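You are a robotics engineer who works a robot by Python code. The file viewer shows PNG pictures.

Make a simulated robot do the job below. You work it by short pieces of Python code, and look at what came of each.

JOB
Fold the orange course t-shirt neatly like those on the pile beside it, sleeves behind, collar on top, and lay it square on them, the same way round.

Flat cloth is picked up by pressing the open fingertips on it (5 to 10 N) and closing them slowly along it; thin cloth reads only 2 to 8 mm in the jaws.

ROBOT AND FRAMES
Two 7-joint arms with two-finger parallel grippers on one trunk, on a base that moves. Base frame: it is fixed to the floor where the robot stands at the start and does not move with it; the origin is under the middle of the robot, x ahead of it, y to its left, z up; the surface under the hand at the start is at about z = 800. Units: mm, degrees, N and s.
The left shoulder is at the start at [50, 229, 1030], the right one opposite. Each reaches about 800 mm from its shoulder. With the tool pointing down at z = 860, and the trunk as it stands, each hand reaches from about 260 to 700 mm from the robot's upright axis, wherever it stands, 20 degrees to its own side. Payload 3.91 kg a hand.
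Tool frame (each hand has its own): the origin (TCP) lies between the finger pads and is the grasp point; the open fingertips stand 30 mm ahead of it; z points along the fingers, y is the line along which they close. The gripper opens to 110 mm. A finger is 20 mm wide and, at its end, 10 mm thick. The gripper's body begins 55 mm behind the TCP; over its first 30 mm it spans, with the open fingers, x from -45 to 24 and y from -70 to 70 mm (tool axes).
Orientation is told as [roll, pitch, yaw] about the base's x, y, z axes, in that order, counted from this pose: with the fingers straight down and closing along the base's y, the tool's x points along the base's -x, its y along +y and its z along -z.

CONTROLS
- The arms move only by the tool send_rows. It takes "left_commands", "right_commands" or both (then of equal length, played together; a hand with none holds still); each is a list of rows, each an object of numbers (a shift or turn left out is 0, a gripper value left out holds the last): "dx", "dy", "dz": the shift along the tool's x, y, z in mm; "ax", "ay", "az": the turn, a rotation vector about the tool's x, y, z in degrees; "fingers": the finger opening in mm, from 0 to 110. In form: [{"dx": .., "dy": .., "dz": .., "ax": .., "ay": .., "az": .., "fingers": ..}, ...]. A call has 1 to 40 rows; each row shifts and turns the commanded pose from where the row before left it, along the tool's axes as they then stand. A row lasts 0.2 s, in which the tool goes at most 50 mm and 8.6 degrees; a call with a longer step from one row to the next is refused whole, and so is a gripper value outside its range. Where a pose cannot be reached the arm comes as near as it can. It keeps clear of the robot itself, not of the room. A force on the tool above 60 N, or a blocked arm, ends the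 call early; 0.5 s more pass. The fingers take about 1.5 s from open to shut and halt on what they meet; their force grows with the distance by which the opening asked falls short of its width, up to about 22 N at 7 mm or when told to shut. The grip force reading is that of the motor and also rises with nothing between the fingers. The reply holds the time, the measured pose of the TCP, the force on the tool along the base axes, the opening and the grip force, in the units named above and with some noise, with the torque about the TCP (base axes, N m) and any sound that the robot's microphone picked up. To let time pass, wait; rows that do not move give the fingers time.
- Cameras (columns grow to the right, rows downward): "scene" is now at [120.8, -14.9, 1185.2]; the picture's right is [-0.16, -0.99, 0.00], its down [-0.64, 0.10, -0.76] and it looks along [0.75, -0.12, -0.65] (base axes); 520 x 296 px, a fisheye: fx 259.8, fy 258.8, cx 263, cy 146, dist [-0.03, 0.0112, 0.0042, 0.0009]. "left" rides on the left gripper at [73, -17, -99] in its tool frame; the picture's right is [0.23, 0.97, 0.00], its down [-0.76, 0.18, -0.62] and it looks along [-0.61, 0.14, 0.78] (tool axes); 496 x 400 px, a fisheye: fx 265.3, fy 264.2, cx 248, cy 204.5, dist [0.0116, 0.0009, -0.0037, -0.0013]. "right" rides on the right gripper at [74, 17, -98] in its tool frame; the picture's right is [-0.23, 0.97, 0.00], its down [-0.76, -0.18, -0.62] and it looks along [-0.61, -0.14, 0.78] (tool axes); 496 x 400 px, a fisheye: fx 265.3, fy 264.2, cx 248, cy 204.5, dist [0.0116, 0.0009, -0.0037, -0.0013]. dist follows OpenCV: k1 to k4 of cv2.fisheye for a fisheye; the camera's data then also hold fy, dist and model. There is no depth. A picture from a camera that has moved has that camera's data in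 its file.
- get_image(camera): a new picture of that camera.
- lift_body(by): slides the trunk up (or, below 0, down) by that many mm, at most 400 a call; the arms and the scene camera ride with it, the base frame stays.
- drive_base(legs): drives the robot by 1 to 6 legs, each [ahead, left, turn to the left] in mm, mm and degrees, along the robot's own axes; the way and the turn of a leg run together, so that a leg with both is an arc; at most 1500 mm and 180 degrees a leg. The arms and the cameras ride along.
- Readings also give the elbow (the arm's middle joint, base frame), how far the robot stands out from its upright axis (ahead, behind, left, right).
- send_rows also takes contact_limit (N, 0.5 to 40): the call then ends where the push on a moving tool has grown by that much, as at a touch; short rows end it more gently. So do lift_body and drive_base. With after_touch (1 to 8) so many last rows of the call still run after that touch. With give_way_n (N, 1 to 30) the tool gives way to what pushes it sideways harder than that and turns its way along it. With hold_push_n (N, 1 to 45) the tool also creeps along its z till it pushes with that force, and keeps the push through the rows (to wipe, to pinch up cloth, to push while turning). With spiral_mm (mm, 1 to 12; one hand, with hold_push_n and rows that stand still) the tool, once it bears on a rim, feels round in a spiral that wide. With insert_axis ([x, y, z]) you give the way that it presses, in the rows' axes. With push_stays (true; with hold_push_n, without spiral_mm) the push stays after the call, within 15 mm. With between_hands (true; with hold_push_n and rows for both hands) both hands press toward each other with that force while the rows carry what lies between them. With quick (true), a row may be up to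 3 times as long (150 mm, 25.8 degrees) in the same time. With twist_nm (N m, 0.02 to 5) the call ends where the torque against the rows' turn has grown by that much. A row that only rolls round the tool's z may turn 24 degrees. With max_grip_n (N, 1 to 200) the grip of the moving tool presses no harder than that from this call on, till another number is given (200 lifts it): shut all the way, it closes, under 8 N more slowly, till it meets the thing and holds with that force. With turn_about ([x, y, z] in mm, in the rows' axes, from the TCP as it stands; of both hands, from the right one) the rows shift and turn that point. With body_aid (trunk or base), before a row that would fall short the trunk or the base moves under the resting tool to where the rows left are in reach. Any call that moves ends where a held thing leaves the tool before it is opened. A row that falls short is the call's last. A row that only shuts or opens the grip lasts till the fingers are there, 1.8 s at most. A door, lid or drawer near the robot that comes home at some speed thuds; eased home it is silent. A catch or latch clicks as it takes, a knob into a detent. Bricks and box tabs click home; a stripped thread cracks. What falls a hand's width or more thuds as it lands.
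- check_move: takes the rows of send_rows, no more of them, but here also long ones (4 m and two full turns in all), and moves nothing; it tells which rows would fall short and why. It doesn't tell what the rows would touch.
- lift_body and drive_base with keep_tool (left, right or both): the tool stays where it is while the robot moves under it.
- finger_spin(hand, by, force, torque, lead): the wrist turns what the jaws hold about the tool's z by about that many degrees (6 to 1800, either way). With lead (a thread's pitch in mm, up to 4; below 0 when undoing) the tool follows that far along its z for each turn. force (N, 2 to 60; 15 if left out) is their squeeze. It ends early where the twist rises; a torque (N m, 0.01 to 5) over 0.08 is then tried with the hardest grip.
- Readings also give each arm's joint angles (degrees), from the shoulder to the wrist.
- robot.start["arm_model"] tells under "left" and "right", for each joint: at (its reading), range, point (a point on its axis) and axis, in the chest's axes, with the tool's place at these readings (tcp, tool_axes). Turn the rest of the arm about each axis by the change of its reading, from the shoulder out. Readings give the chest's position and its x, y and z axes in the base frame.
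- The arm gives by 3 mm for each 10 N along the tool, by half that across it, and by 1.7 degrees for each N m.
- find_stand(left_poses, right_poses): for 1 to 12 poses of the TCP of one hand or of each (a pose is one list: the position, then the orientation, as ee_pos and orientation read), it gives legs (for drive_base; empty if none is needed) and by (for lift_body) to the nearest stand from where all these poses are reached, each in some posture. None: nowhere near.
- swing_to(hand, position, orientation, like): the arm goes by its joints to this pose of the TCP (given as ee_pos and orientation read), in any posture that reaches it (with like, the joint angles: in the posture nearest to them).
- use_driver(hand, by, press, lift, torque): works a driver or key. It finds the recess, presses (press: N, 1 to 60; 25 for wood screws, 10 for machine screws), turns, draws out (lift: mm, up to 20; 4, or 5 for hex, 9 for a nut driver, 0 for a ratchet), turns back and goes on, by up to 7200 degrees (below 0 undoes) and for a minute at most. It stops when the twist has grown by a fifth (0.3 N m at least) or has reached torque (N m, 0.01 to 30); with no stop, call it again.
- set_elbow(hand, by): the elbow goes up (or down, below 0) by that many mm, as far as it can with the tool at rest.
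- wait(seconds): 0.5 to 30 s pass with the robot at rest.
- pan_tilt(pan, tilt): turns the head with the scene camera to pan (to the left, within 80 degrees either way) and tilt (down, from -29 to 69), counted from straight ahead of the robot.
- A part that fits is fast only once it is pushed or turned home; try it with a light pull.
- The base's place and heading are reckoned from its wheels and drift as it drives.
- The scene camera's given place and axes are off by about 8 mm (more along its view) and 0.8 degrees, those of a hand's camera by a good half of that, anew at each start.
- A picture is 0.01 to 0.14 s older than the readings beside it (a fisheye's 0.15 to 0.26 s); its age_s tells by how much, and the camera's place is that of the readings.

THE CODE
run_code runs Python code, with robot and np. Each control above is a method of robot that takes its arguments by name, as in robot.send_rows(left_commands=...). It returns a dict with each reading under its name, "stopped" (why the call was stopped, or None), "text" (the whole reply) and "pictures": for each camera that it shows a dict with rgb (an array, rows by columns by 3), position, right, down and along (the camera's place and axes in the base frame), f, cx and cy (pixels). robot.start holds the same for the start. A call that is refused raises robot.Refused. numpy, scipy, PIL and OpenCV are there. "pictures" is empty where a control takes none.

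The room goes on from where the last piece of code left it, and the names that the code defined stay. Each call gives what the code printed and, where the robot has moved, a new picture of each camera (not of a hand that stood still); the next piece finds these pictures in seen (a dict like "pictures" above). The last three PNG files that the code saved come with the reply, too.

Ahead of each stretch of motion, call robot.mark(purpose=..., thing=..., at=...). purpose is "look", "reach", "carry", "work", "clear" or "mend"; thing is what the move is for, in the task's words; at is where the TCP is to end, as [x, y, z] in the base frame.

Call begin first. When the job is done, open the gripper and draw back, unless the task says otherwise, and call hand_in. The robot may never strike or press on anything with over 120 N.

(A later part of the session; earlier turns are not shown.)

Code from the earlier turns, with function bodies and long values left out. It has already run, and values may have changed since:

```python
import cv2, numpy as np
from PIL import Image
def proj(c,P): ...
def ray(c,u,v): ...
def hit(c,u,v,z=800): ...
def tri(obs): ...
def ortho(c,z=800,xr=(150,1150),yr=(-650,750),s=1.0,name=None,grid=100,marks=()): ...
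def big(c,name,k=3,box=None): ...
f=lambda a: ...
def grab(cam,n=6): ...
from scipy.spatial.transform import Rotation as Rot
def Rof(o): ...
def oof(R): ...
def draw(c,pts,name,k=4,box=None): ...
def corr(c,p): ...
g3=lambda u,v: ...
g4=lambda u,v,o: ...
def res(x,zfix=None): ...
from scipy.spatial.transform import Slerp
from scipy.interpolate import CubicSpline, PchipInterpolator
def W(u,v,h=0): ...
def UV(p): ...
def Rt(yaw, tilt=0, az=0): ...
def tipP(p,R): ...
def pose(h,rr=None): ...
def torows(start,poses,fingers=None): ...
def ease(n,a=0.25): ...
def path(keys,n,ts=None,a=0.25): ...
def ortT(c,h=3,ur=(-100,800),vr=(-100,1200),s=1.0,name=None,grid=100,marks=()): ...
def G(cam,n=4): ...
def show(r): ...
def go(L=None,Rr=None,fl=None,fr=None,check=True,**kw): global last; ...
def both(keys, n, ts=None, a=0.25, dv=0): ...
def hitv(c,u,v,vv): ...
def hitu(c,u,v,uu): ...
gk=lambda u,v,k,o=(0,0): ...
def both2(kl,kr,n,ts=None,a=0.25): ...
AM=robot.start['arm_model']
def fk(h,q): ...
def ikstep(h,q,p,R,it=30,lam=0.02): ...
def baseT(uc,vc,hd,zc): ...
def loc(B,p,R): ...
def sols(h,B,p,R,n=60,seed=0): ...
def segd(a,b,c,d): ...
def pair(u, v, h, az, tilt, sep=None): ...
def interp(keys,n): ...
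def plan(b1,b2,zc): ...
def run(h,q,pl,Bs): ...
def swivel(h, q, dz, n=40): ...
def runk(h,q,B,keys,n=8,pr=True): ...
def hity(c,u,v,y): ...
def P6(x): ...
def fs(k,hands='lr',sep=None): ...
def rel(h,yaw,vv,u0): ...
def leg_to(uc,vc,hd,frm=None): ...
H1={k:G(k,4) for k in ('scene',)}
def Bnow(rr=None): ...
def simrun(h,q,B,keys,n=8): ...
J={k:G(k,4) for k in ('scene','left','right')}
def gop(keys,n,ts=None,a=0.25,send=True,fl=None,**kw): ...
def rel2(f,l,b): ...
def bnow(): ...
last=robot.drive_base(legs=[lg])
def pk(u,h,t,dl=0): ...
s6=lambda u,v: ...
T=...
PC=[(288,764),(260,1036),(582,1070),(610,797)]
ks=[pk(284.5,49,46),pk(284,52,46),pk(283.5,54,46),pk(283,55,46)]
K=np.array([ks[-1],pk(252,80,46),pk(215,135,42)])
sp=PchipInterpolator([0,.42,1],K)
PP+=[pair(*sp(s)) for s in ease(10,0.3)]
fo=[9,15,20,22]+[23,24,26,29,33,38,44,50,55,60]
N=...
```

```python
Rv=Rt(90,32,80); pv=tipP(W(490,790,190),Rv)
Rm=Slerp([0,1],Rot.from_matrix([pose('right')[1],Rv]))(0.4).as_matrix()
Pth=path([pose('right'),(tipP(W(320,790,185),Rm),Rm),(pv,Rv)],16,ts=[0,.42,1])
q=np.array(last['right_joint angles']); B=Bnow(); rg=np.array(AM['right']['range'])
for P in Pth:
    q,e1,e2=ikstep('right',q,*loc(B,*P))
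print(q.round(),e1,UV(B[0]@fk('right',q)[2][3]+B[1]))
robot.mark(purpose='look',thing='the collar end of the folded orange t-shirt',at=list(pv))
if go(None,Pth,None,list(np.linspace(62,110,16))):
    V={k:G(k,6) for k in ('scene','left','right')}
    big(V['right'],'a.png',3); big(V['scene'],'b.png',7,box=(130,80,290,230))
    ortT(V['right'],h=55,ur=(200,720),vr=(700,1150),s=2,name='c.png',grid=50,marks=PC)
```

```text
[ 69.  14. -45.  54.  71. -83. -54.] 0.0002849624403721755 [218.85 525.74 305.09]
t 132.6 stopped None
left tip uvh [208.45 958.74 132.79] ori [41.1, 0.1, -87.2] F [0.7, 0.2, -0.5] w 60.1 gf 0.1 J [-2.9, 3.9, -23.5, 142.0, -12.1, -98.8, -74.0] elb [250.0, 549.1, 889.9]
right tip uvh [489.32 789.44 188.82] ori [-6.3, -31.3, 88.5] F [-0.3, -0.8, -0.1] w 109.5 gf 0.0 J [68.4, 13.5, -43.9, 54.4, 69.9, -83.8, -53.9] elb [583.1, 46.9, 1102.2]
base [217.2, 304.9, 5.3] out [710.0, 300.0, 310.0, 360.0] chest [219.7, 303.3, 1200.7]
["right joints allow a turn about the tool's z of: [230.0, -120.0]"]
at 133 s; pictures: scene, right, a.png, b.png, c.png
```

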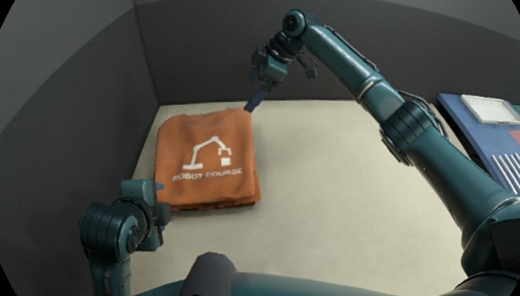

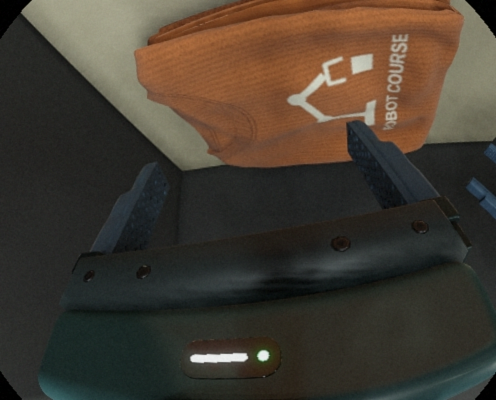

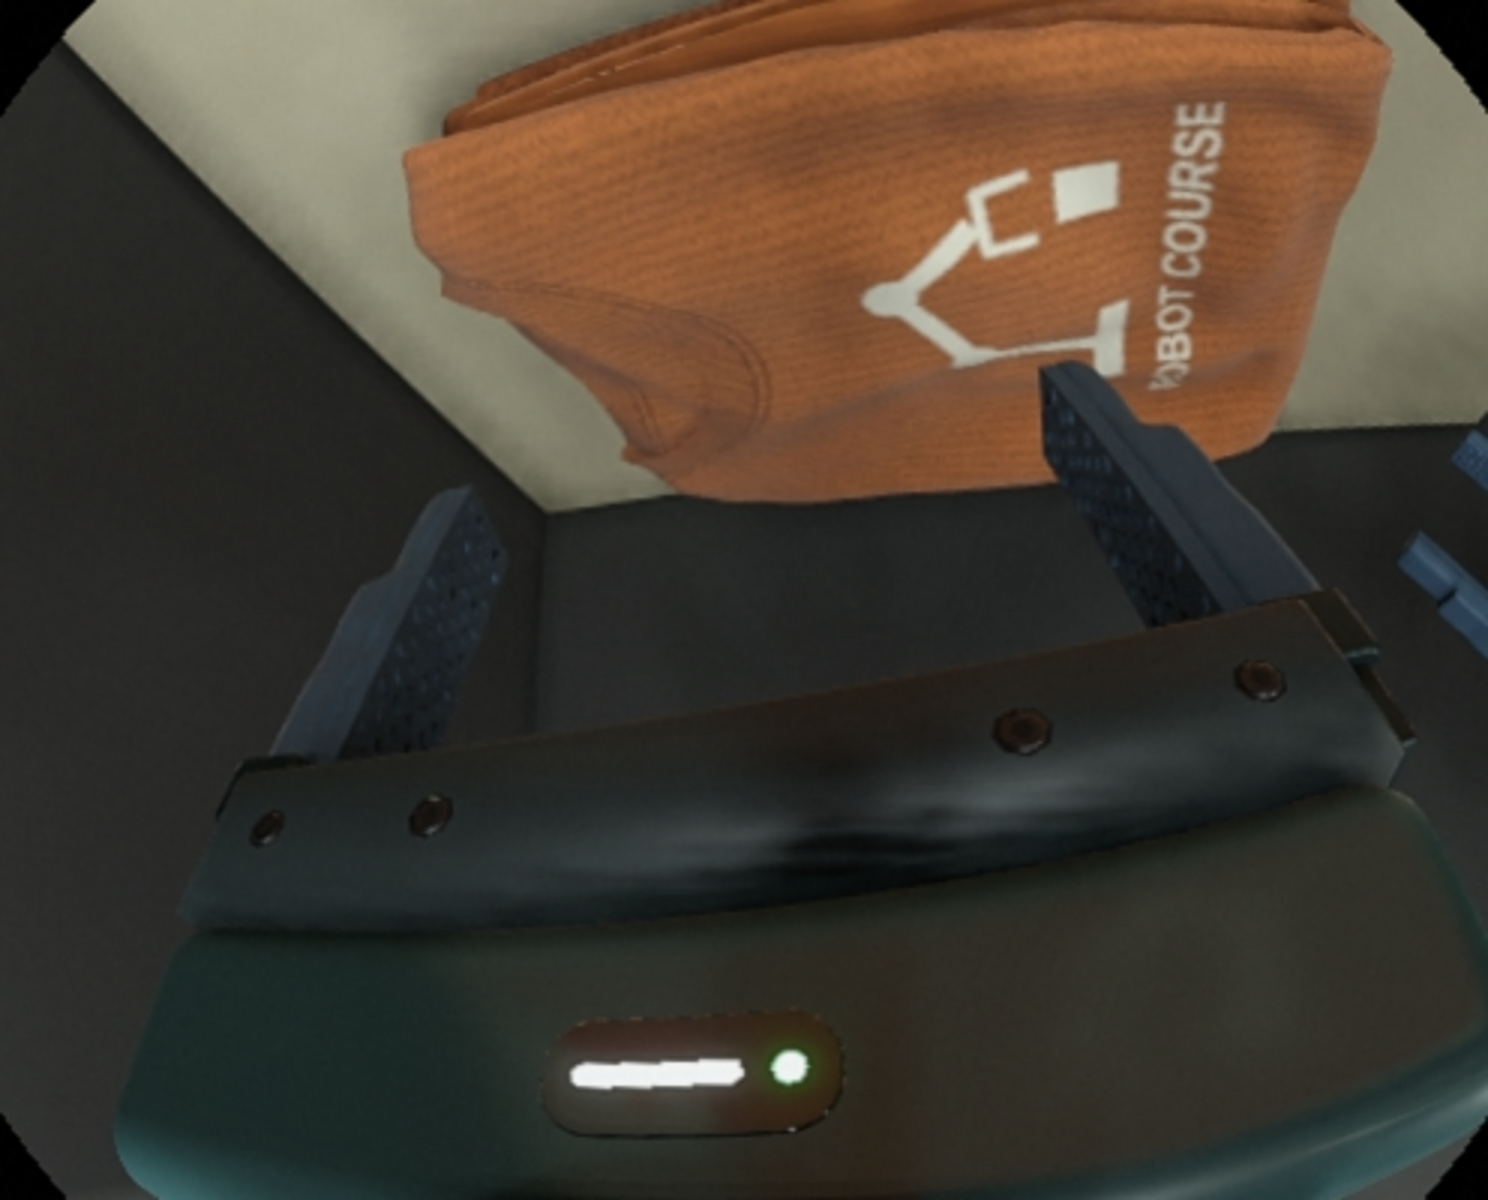

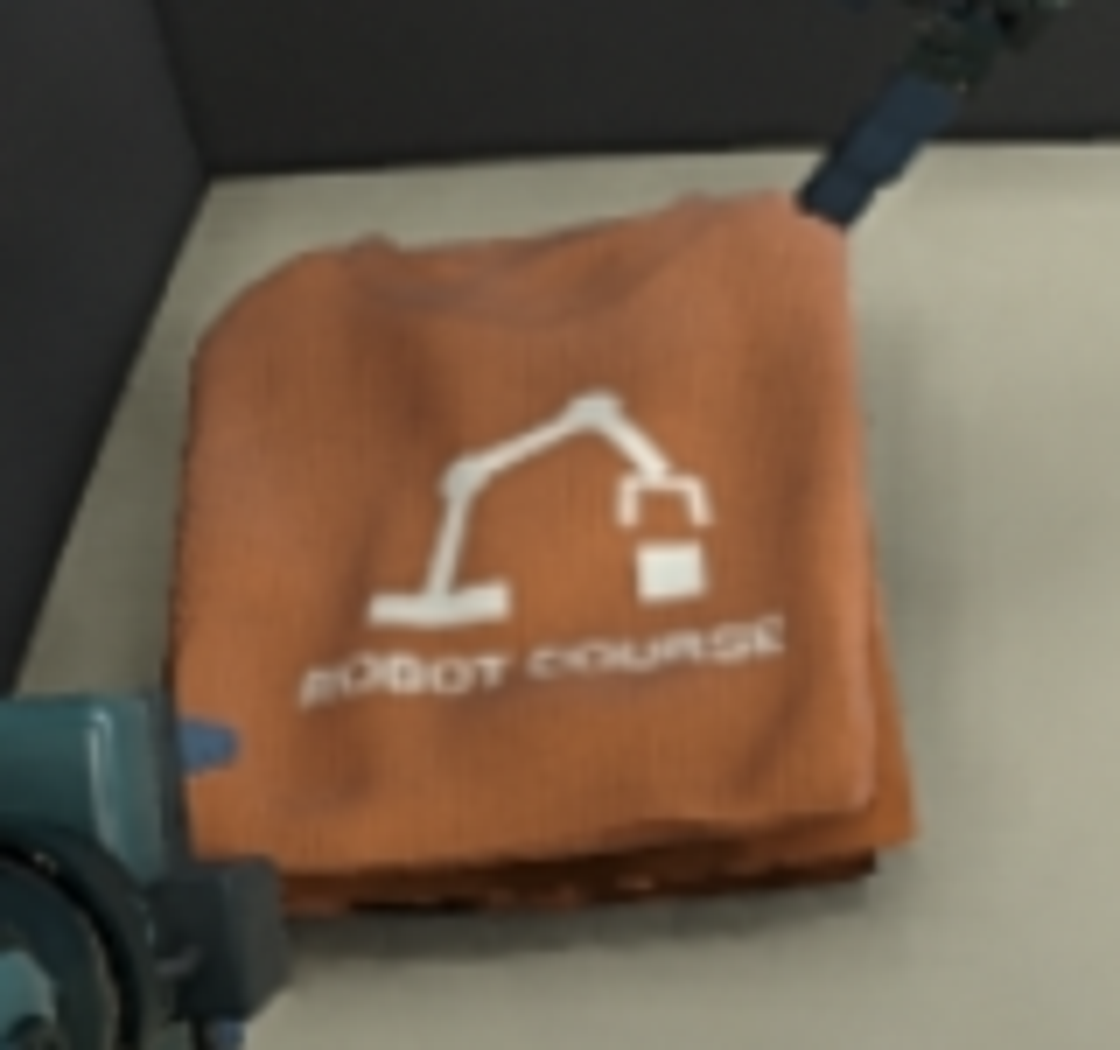

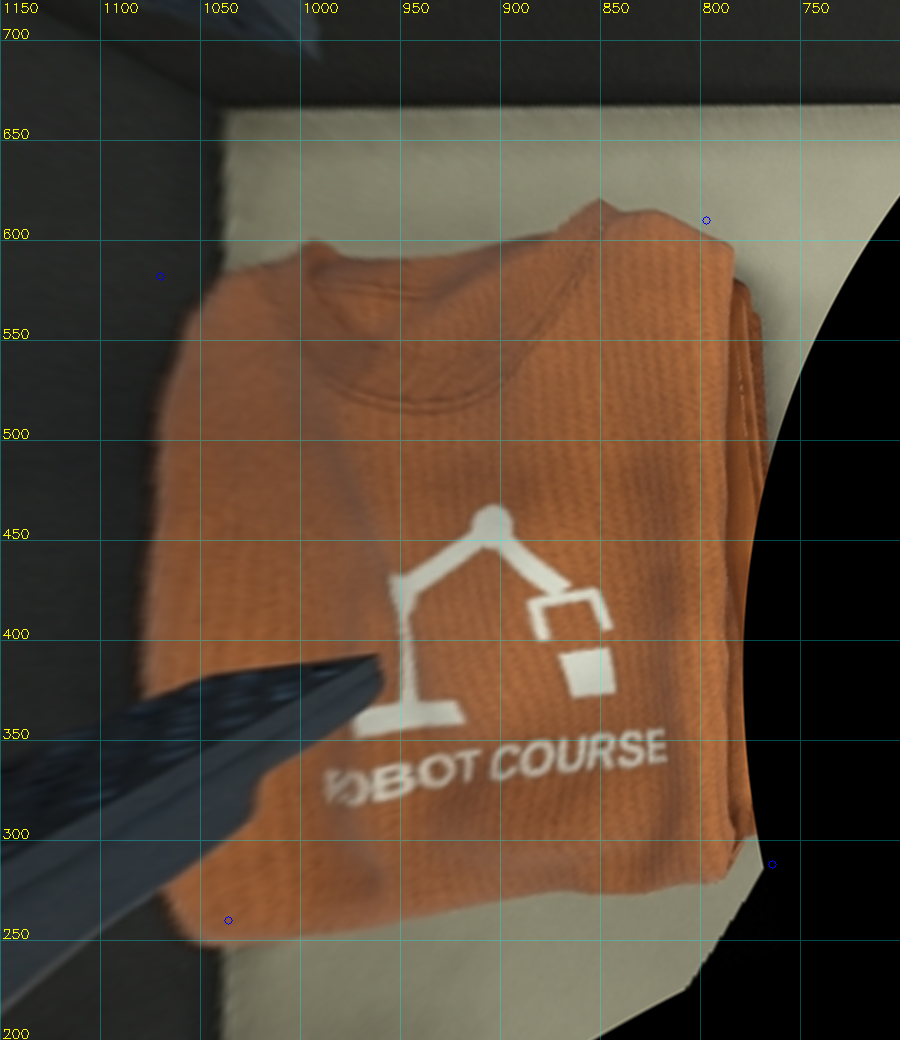

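```python
s7=lambda u,v:gk(u,v,7,(130,80))
T={'square':[(V['scene'],*s7(671,572)),(V['right'],*g3(1087,192)),(N['right'],*g3(581,307)),(N['left'],*g3(841,579))],
'topjoint':[(V['scene'],*s7(597,408)),(V['right'],*g3(888,299)),(N['right'],*g3(484,365))],
'elbow':[(V['scene'],*s7(462,478)),(V['right'],*g3(965,357)),(N['left'],*g3(968,428))],
'E':[(V['scene'],*s7(770,634)),(V['right'],*g3(1200,112)),(N['right'],*g3(598,222)),(N['left'],*g3(772,665))],
'R':[(V['scene'],*s7(315,688)),(N['right'],*g3(732,592)),(N['left'],*g3(868,325))],
'colR':[(V['scene'],*s7(697,198)),(V['right'],*g3(443,295))],
'colL':[(V['scene'],*s7(375,236)),(V['right'],*g3(623,458))],
'neck':[(V['scene'],*s7(530,325)),(V['right'],*g3(768,385))],
'farR':[(V['right'],*g3(404,156)),(N['right'],*g3(352,182)),(V['scene'],*s7(842,232))],
'nearR':[(V['scene'],*s7(868,808)),(V['right'],*g3(1390,55)),(N['right'],*g3(758,122))],
'pile nearR':[(V['scene'],*s7(915,840)),(N['right'],*g3(788,48))],
'farL':[(V['scene'],*s7(205,338)),(N['left'],*g3(1128,180))]}
for k,o in T.items():
    p,e=tri(o); print(k,UV(p),np.abs(e).max())
big(V['right'],'a.png',6,box=(120,0,330,110)); big(N['left'],'b.png',7,box=(220,10,400,120)); big(V['right'],'c.png',6,box=(290,0,480,110))
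```

```text
square [383.89 850.69  57.79] 2.2
topjoint [457.83 883.25  69.16] 2.5
elbow [427.84 933.08  64.55] 1.1
E [350.67 812.74  62.85] 1.9
R [329.43 973.04  58.96] 0.7
colR [627.34 859.49  43.38] 1.2
colL [ 606.63 1010.04   43.68] 0.1
neck [507.37 917.65  74.66] 2.9
farR [603.95 791.14  40.24] 2.5
nearR [281.35 783.43  55.86] 5.0
pile nearR [285.59 764.12  29.26] 0.5
farL [ 546.43 1081.49   36.5 ] 0.3
at 133 s; pictures: a.png, b.png, c.png
```

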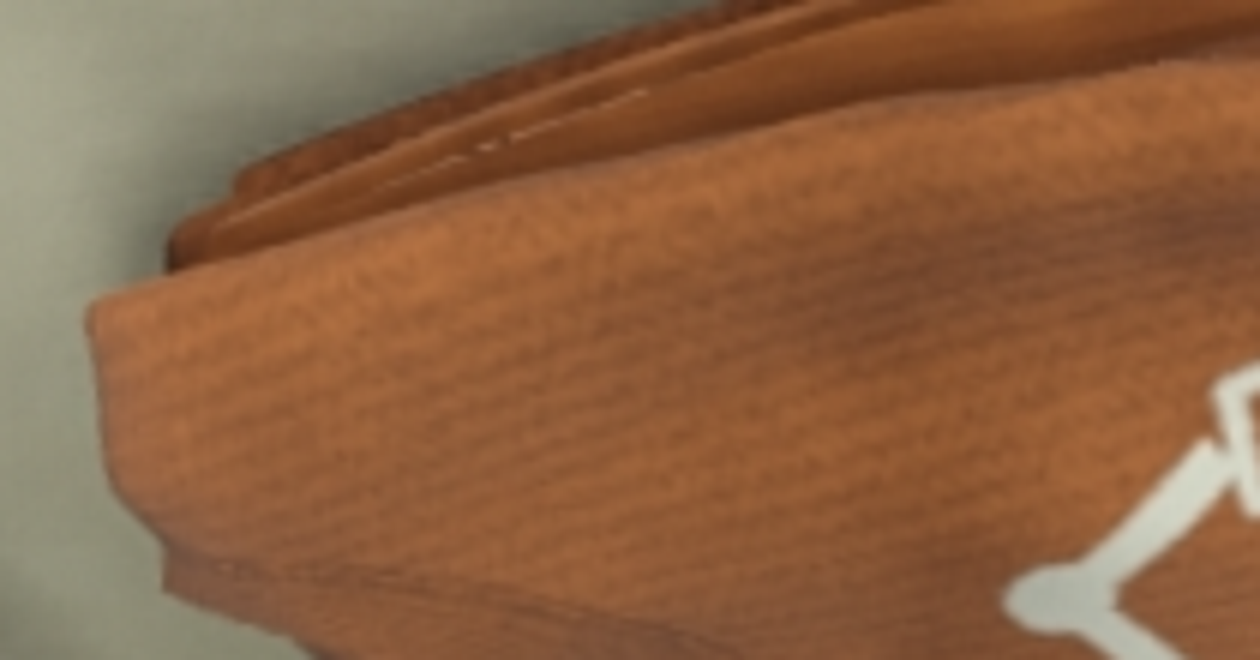

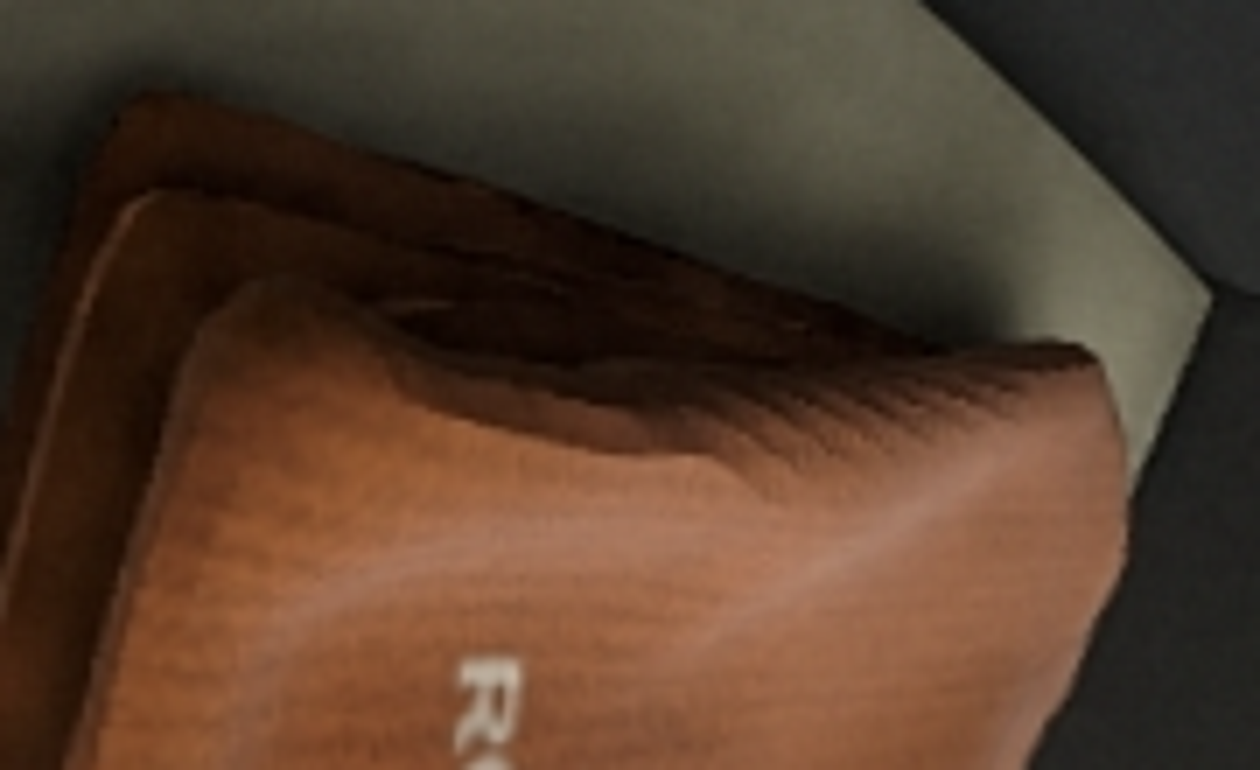

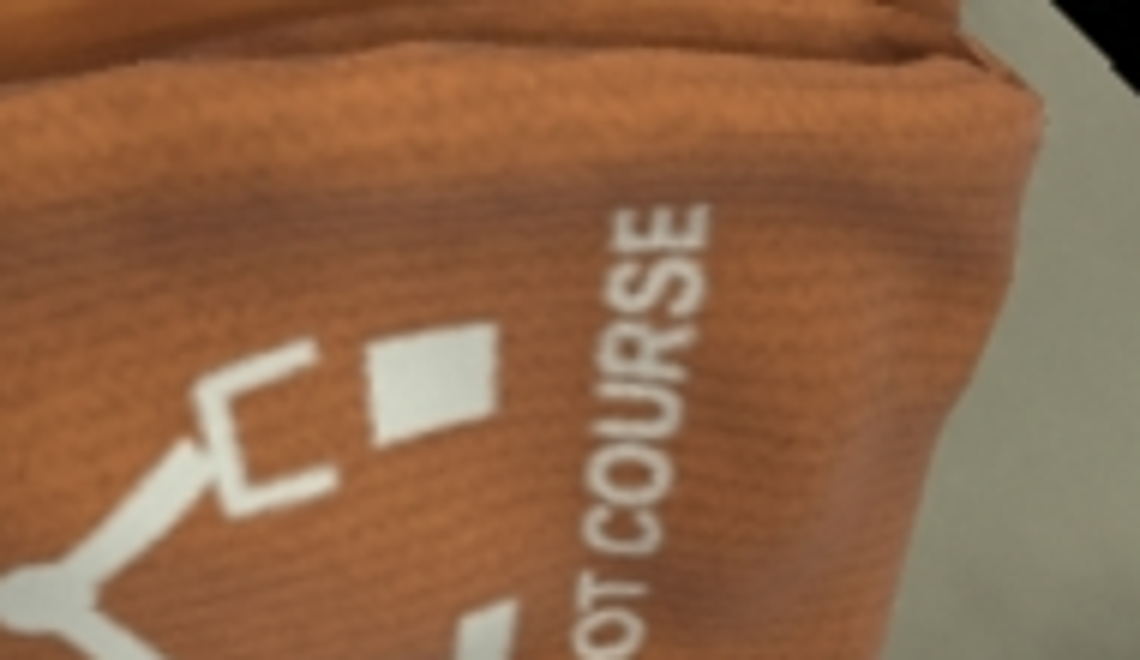

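```python
T={'topjoint':[(J['right'],90,199),(J['left'],391,208)],
'elbow':[(J['right'],131,229),(J['left'],391,207)]}
def blob(c,u,v,r=7):
    g=c['rgb'][...,2].astype(float); y,x=np.mgrid[:g.shape[0],:g.shape[1]]
    for _ in range(5):
        m=((x-u)**2+(y-v)**2<r*r); w=np.clip(g-0.6*g[m].max(),0,None)*m; u,v=(w*x).sum()/w.sum(),(w*y).sum()/w.sum()
    return u,v
o=[(J['right'],*blob(J['right'],90,199)),(J['left'],*blob(J['left'],384,246)),(H1['scene'],*blob(H1['scene'],208,157,3))]; p,e=tri(o); print('strip top joint',UV(p),e)
o=[(J['right'],*blob(J['right'],131,229)),(J['left'],*blob(J['left'],391,208)),(H1['scene'],*blob(H1['scene'],208,172,3))]; p,e=tri(o); print('strip elbow',UV(p),e)
o=[(J['right'],*blob(J['right'],134,162,16)),(H1['scene'],*blob(H1['scene'],237,160,5))]; p,e=tri(o); print('strip square',UV(p),e)
# plane sweep over the top, head camera against the two right-hand views
def feat(im):
    g=im.astype(np.float32).mean(2); g=cv2.GaussianBlur(g,(0,0),2.0); return (g-cv2.GaussianBlur(g,(0,0),12))/ (cv2.GaussianBlur(g,(0,0),12)+5)
ims=[]
for h in (45,55,65,75):
    a=ortT(V['scene'],h=h,ur=(430,660),vr=(760,1100),s=2,grid=0); b=ortT(V['right'],h=h,ur=(430,660),vr=(760,1100),s=2,grid=0)
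    fa,fb=feat(a),feat(b); im=np.clip(128+np.stack([fa*1400,fb*1400,fb*1400],-1),0,255).astype(np.uint8); cv2.putText(im,str(h),(5,20),0,0.7,(255,255,0),2); ims.append(im)
Image.fromarray(np.vstack([np.hstack(ims[:2]),np.hstack(ims[2:])])).save('a.png')
a=ortT(V['scene'],h=58,ur=(430,660),vr=(760,1100),s=3,grid=50); b=ortT(V['right'],h=58,ur=(430,660),vr=(760,1100),s=3,grid=50)
Image.fromarray(np.vstack([a,b])).save('b.png')
```

```text
strip top joint [207.41 553.68  14.14] [array([-3.6,  1.4]), array([ 0.5, -0.5]), array([1.2, 1. ])]
strip elbow [159.45 523.77  16.14] [array([-3.4,  1.4]), array([ 0.3, -0.5]), array([1.3, 1. ])]
strip square [237.68 479.44  12.46] [array([-3.1,  1.2]), array([0.9, 0.7])]
at 133 s; pictures: a.png, b.png
```

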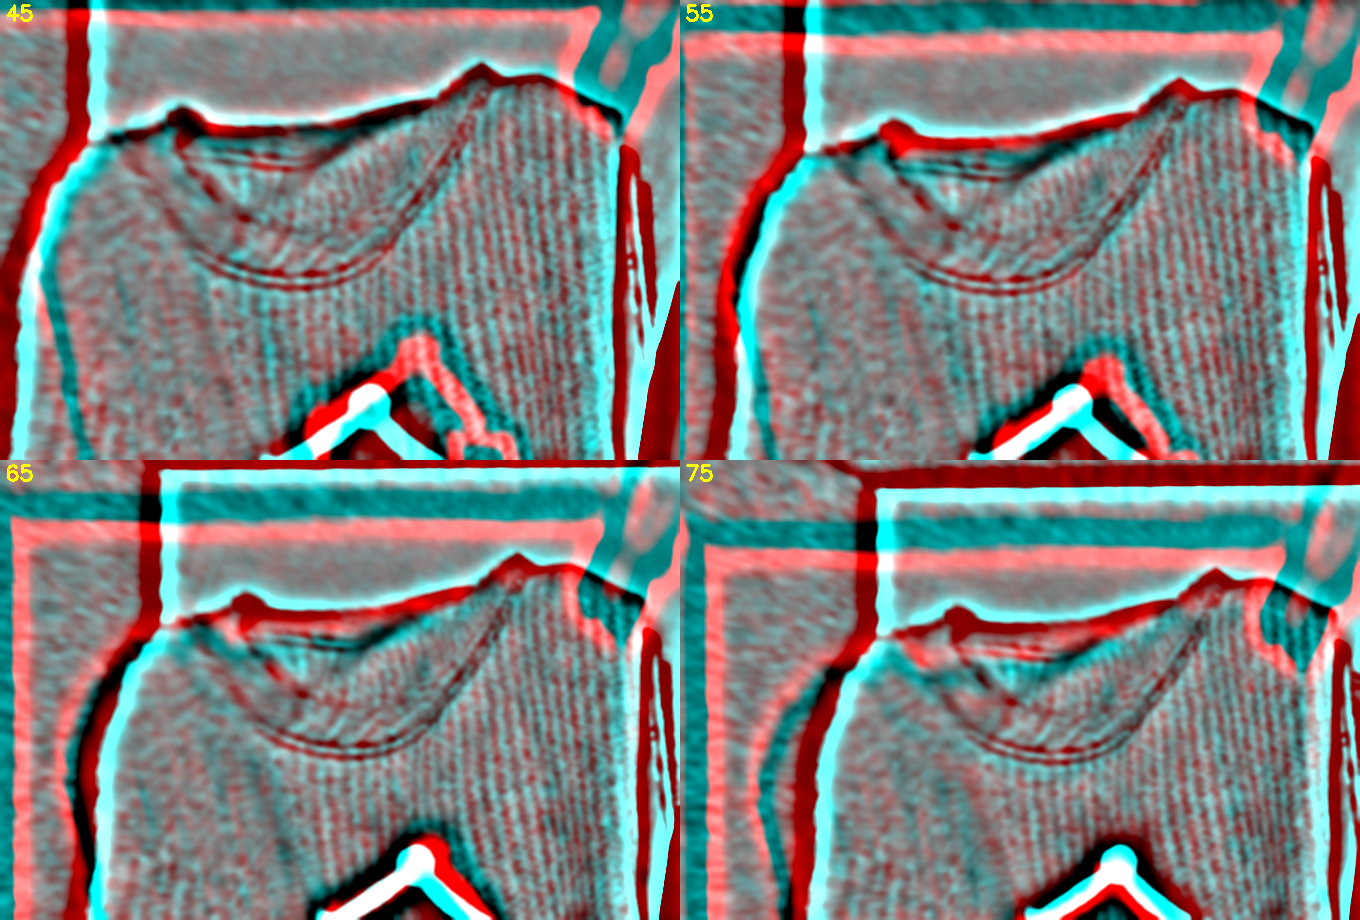

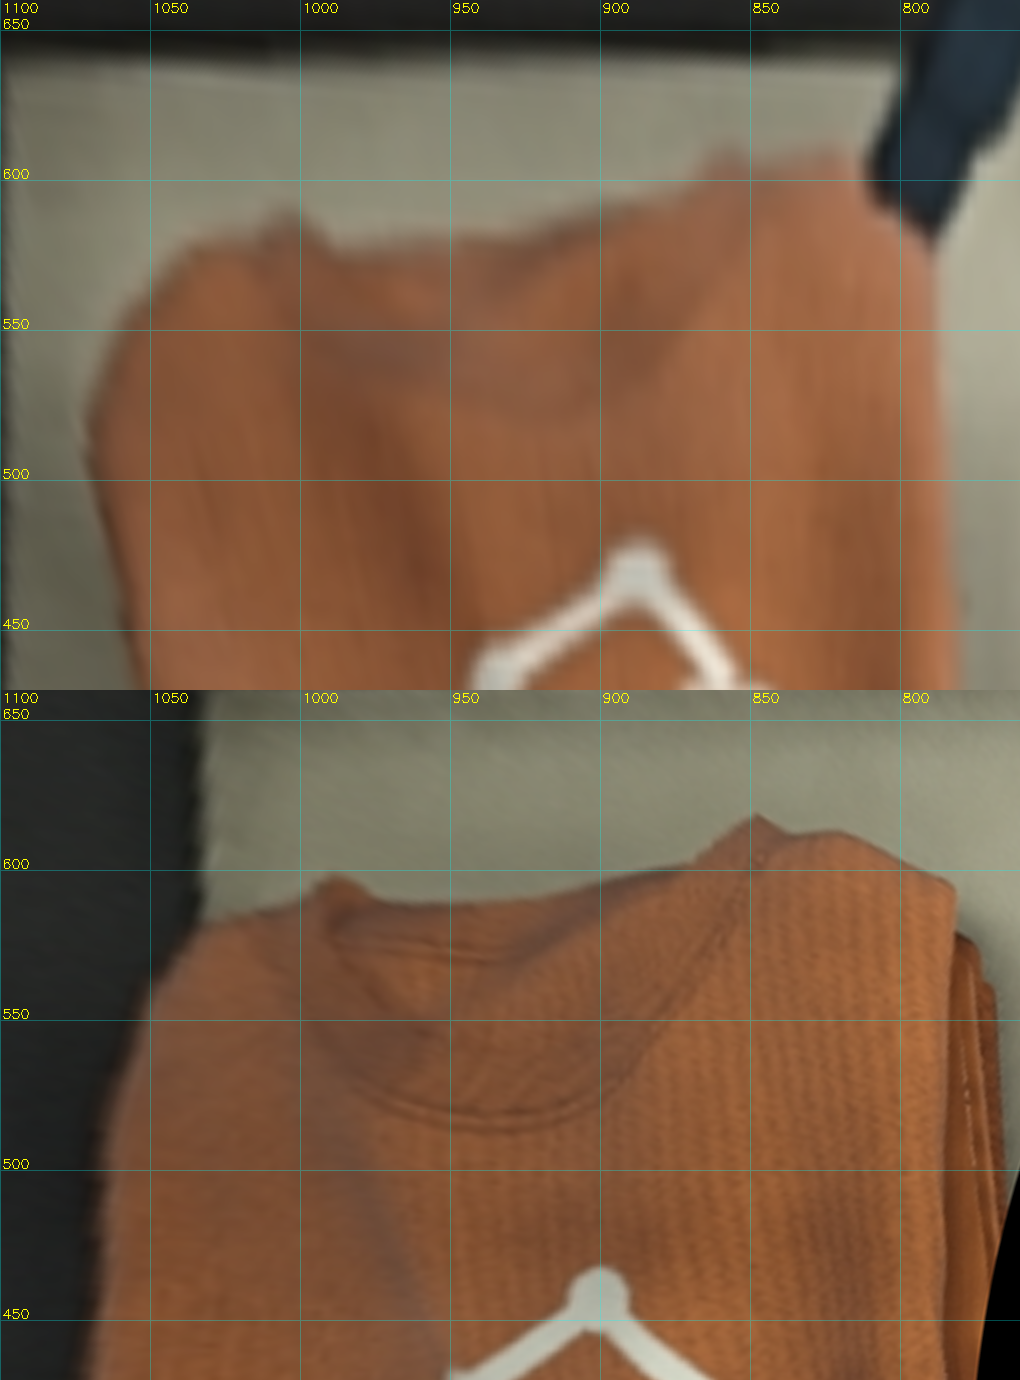

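```python
robot.mark(purpose='clear',thing='the folded orange t-shirt on the pile',at=list(pose('right')[0]+Bnow()[0]@np.array([-250.,0,0])))
last=robot.drive_base(legs=[[-250,0,0]]); show(last)
Z={k:G(k,6) for k in ('scene','left','right')}
big(Z['scene'],'a.png',4,box=(100,20,400,220)); big(Z['right'],'b.png',3); big(Z['left'],'c.png',3)
```

```text
t 134.7 stopped None
left tip uvh [-36.12 925.27 132.79] ori [41.1, 0.1, -86.7] F [0.5, 0.5, -0.2] w 60.1 gf 0.1 J [-2.9, 3.9, -23.5, 142.0, -12.1, -98.8, -74.0] elb [4.0, 526.0, 890.0]
right tip uvh [246.48 757.77 188.68] ori [-6.1, -31.2, 88.8] F [0.0, -1.2, 0.4] w 109.5 gf 0.1 J [68.5, 13.5, -43.9, 54.1, 69.9, -84.0, -53.9] elb [341.0, 27.0, 1102.9]
base [-26.1, 278.7, 5.4] out [710.0, 300.0, 310.0, 360.0] chest [-24.7, 279.5, 1200.7]
at 135 s; pictures: scene, right, left, a.png, b.png, c.png
```

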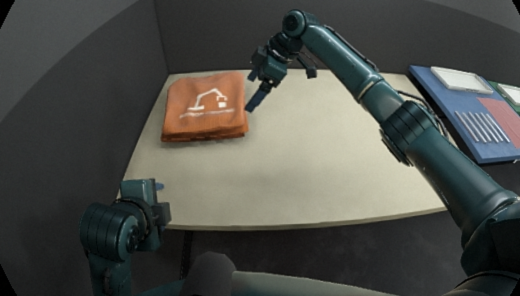

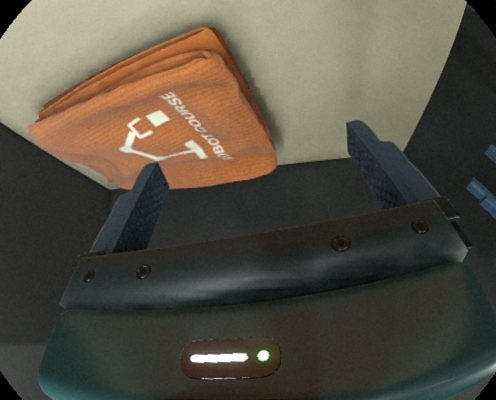

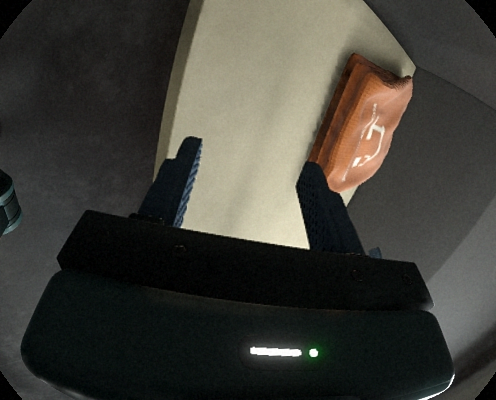

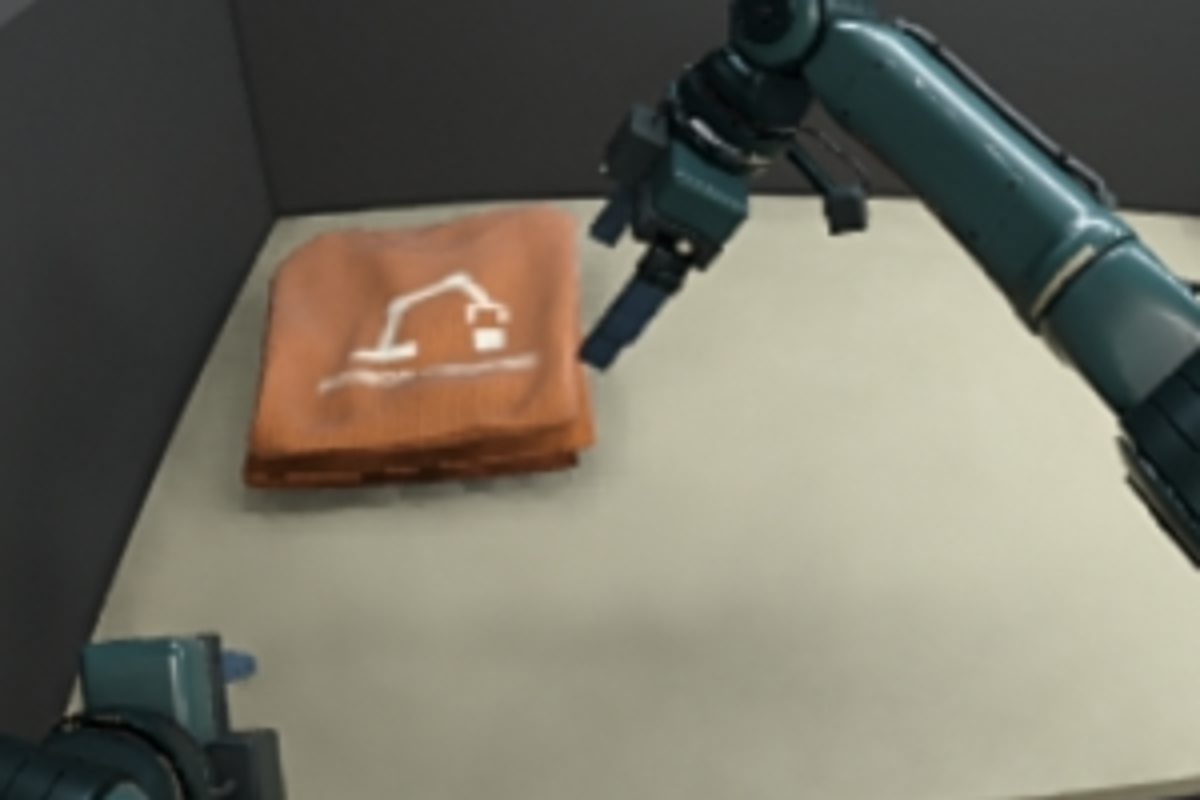

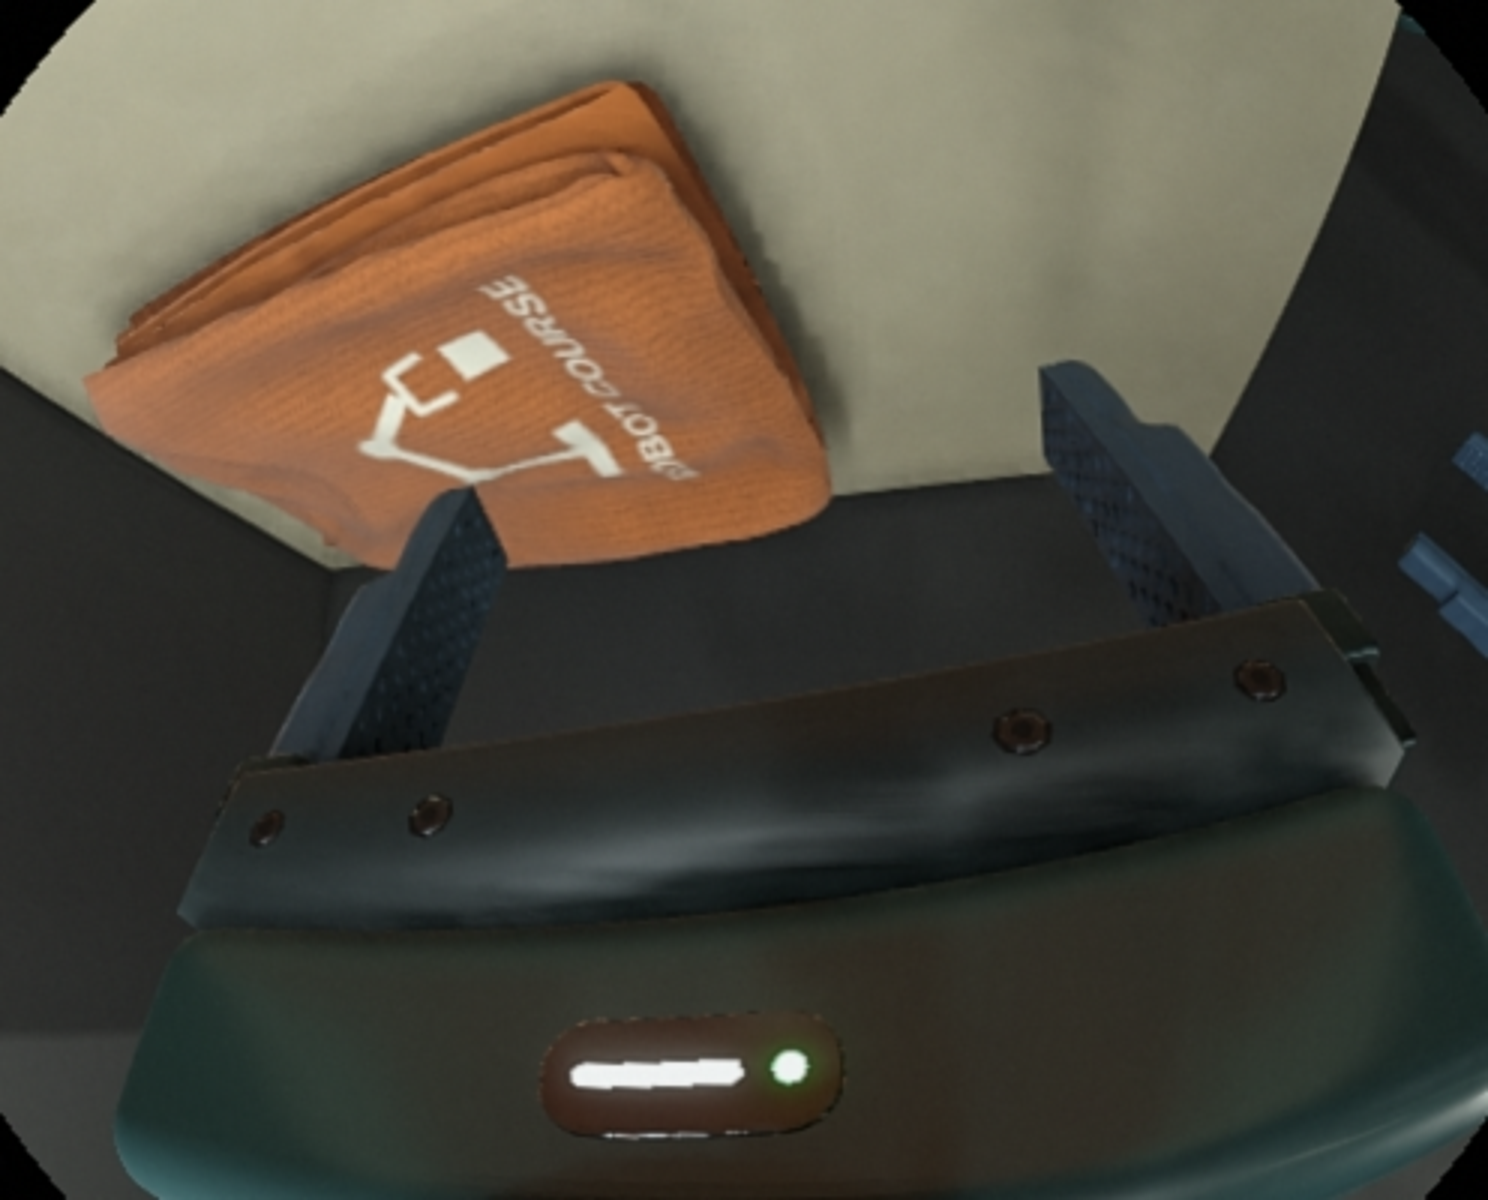

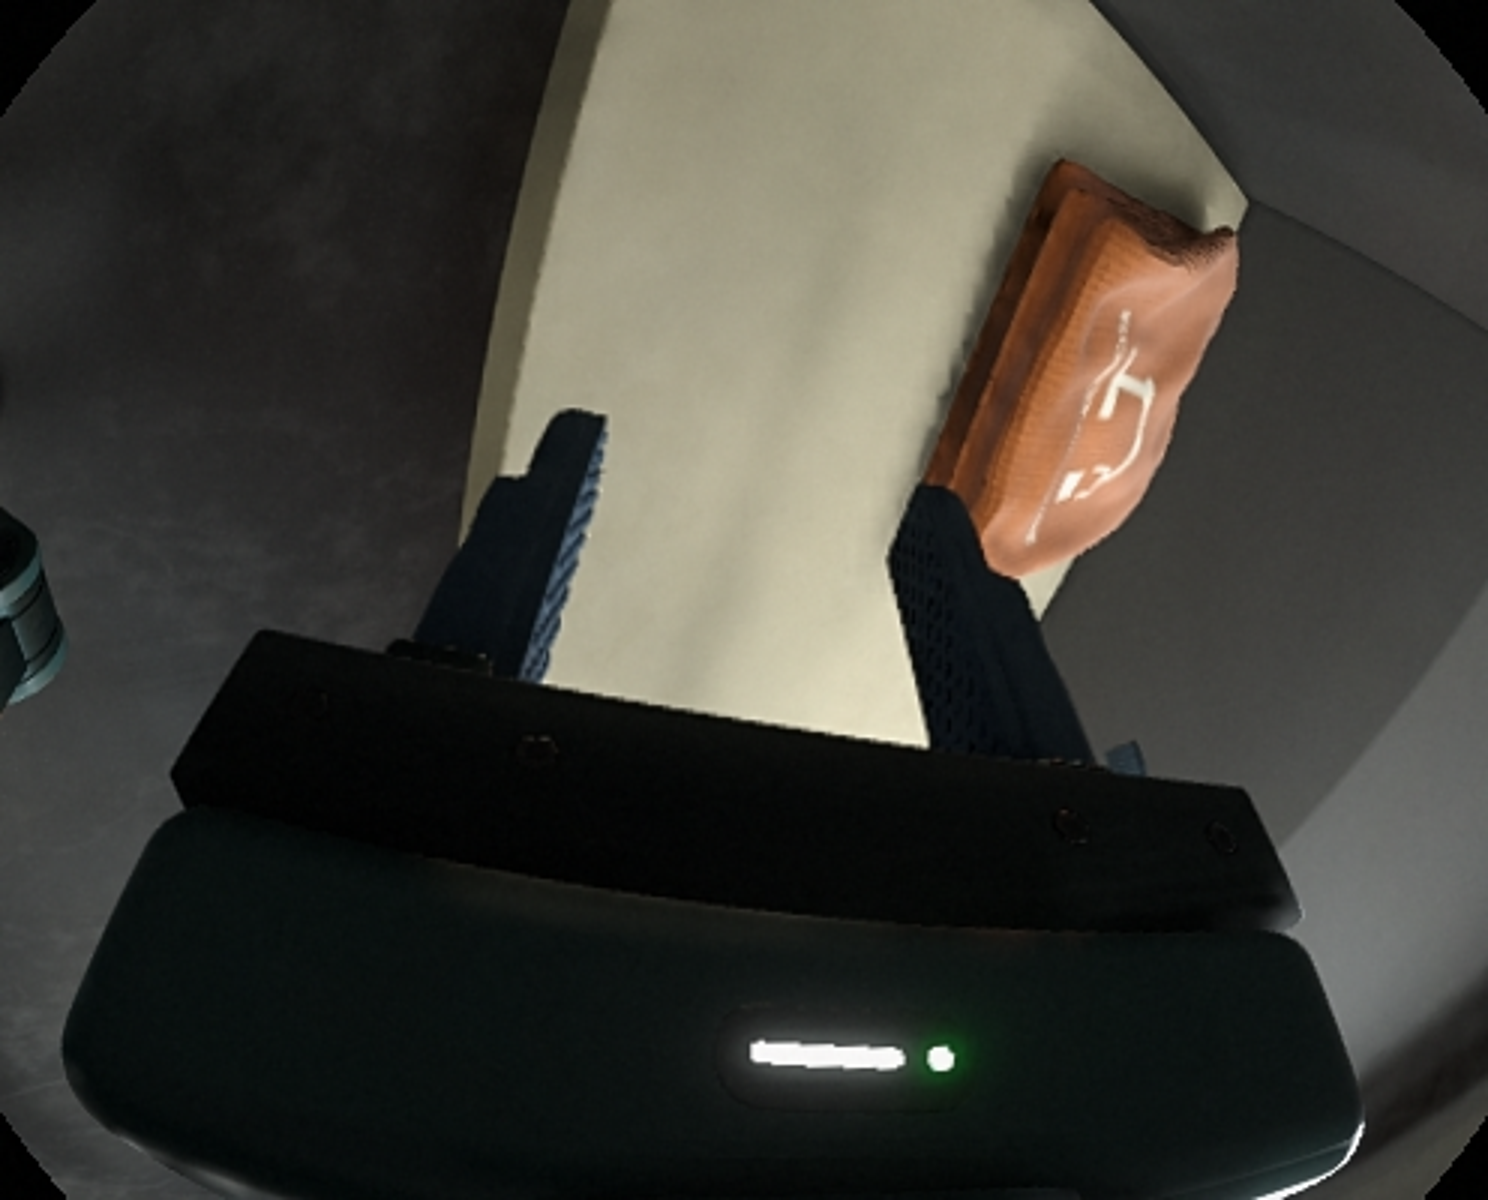

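Request:
hand_in()

```text
Handed in.
```

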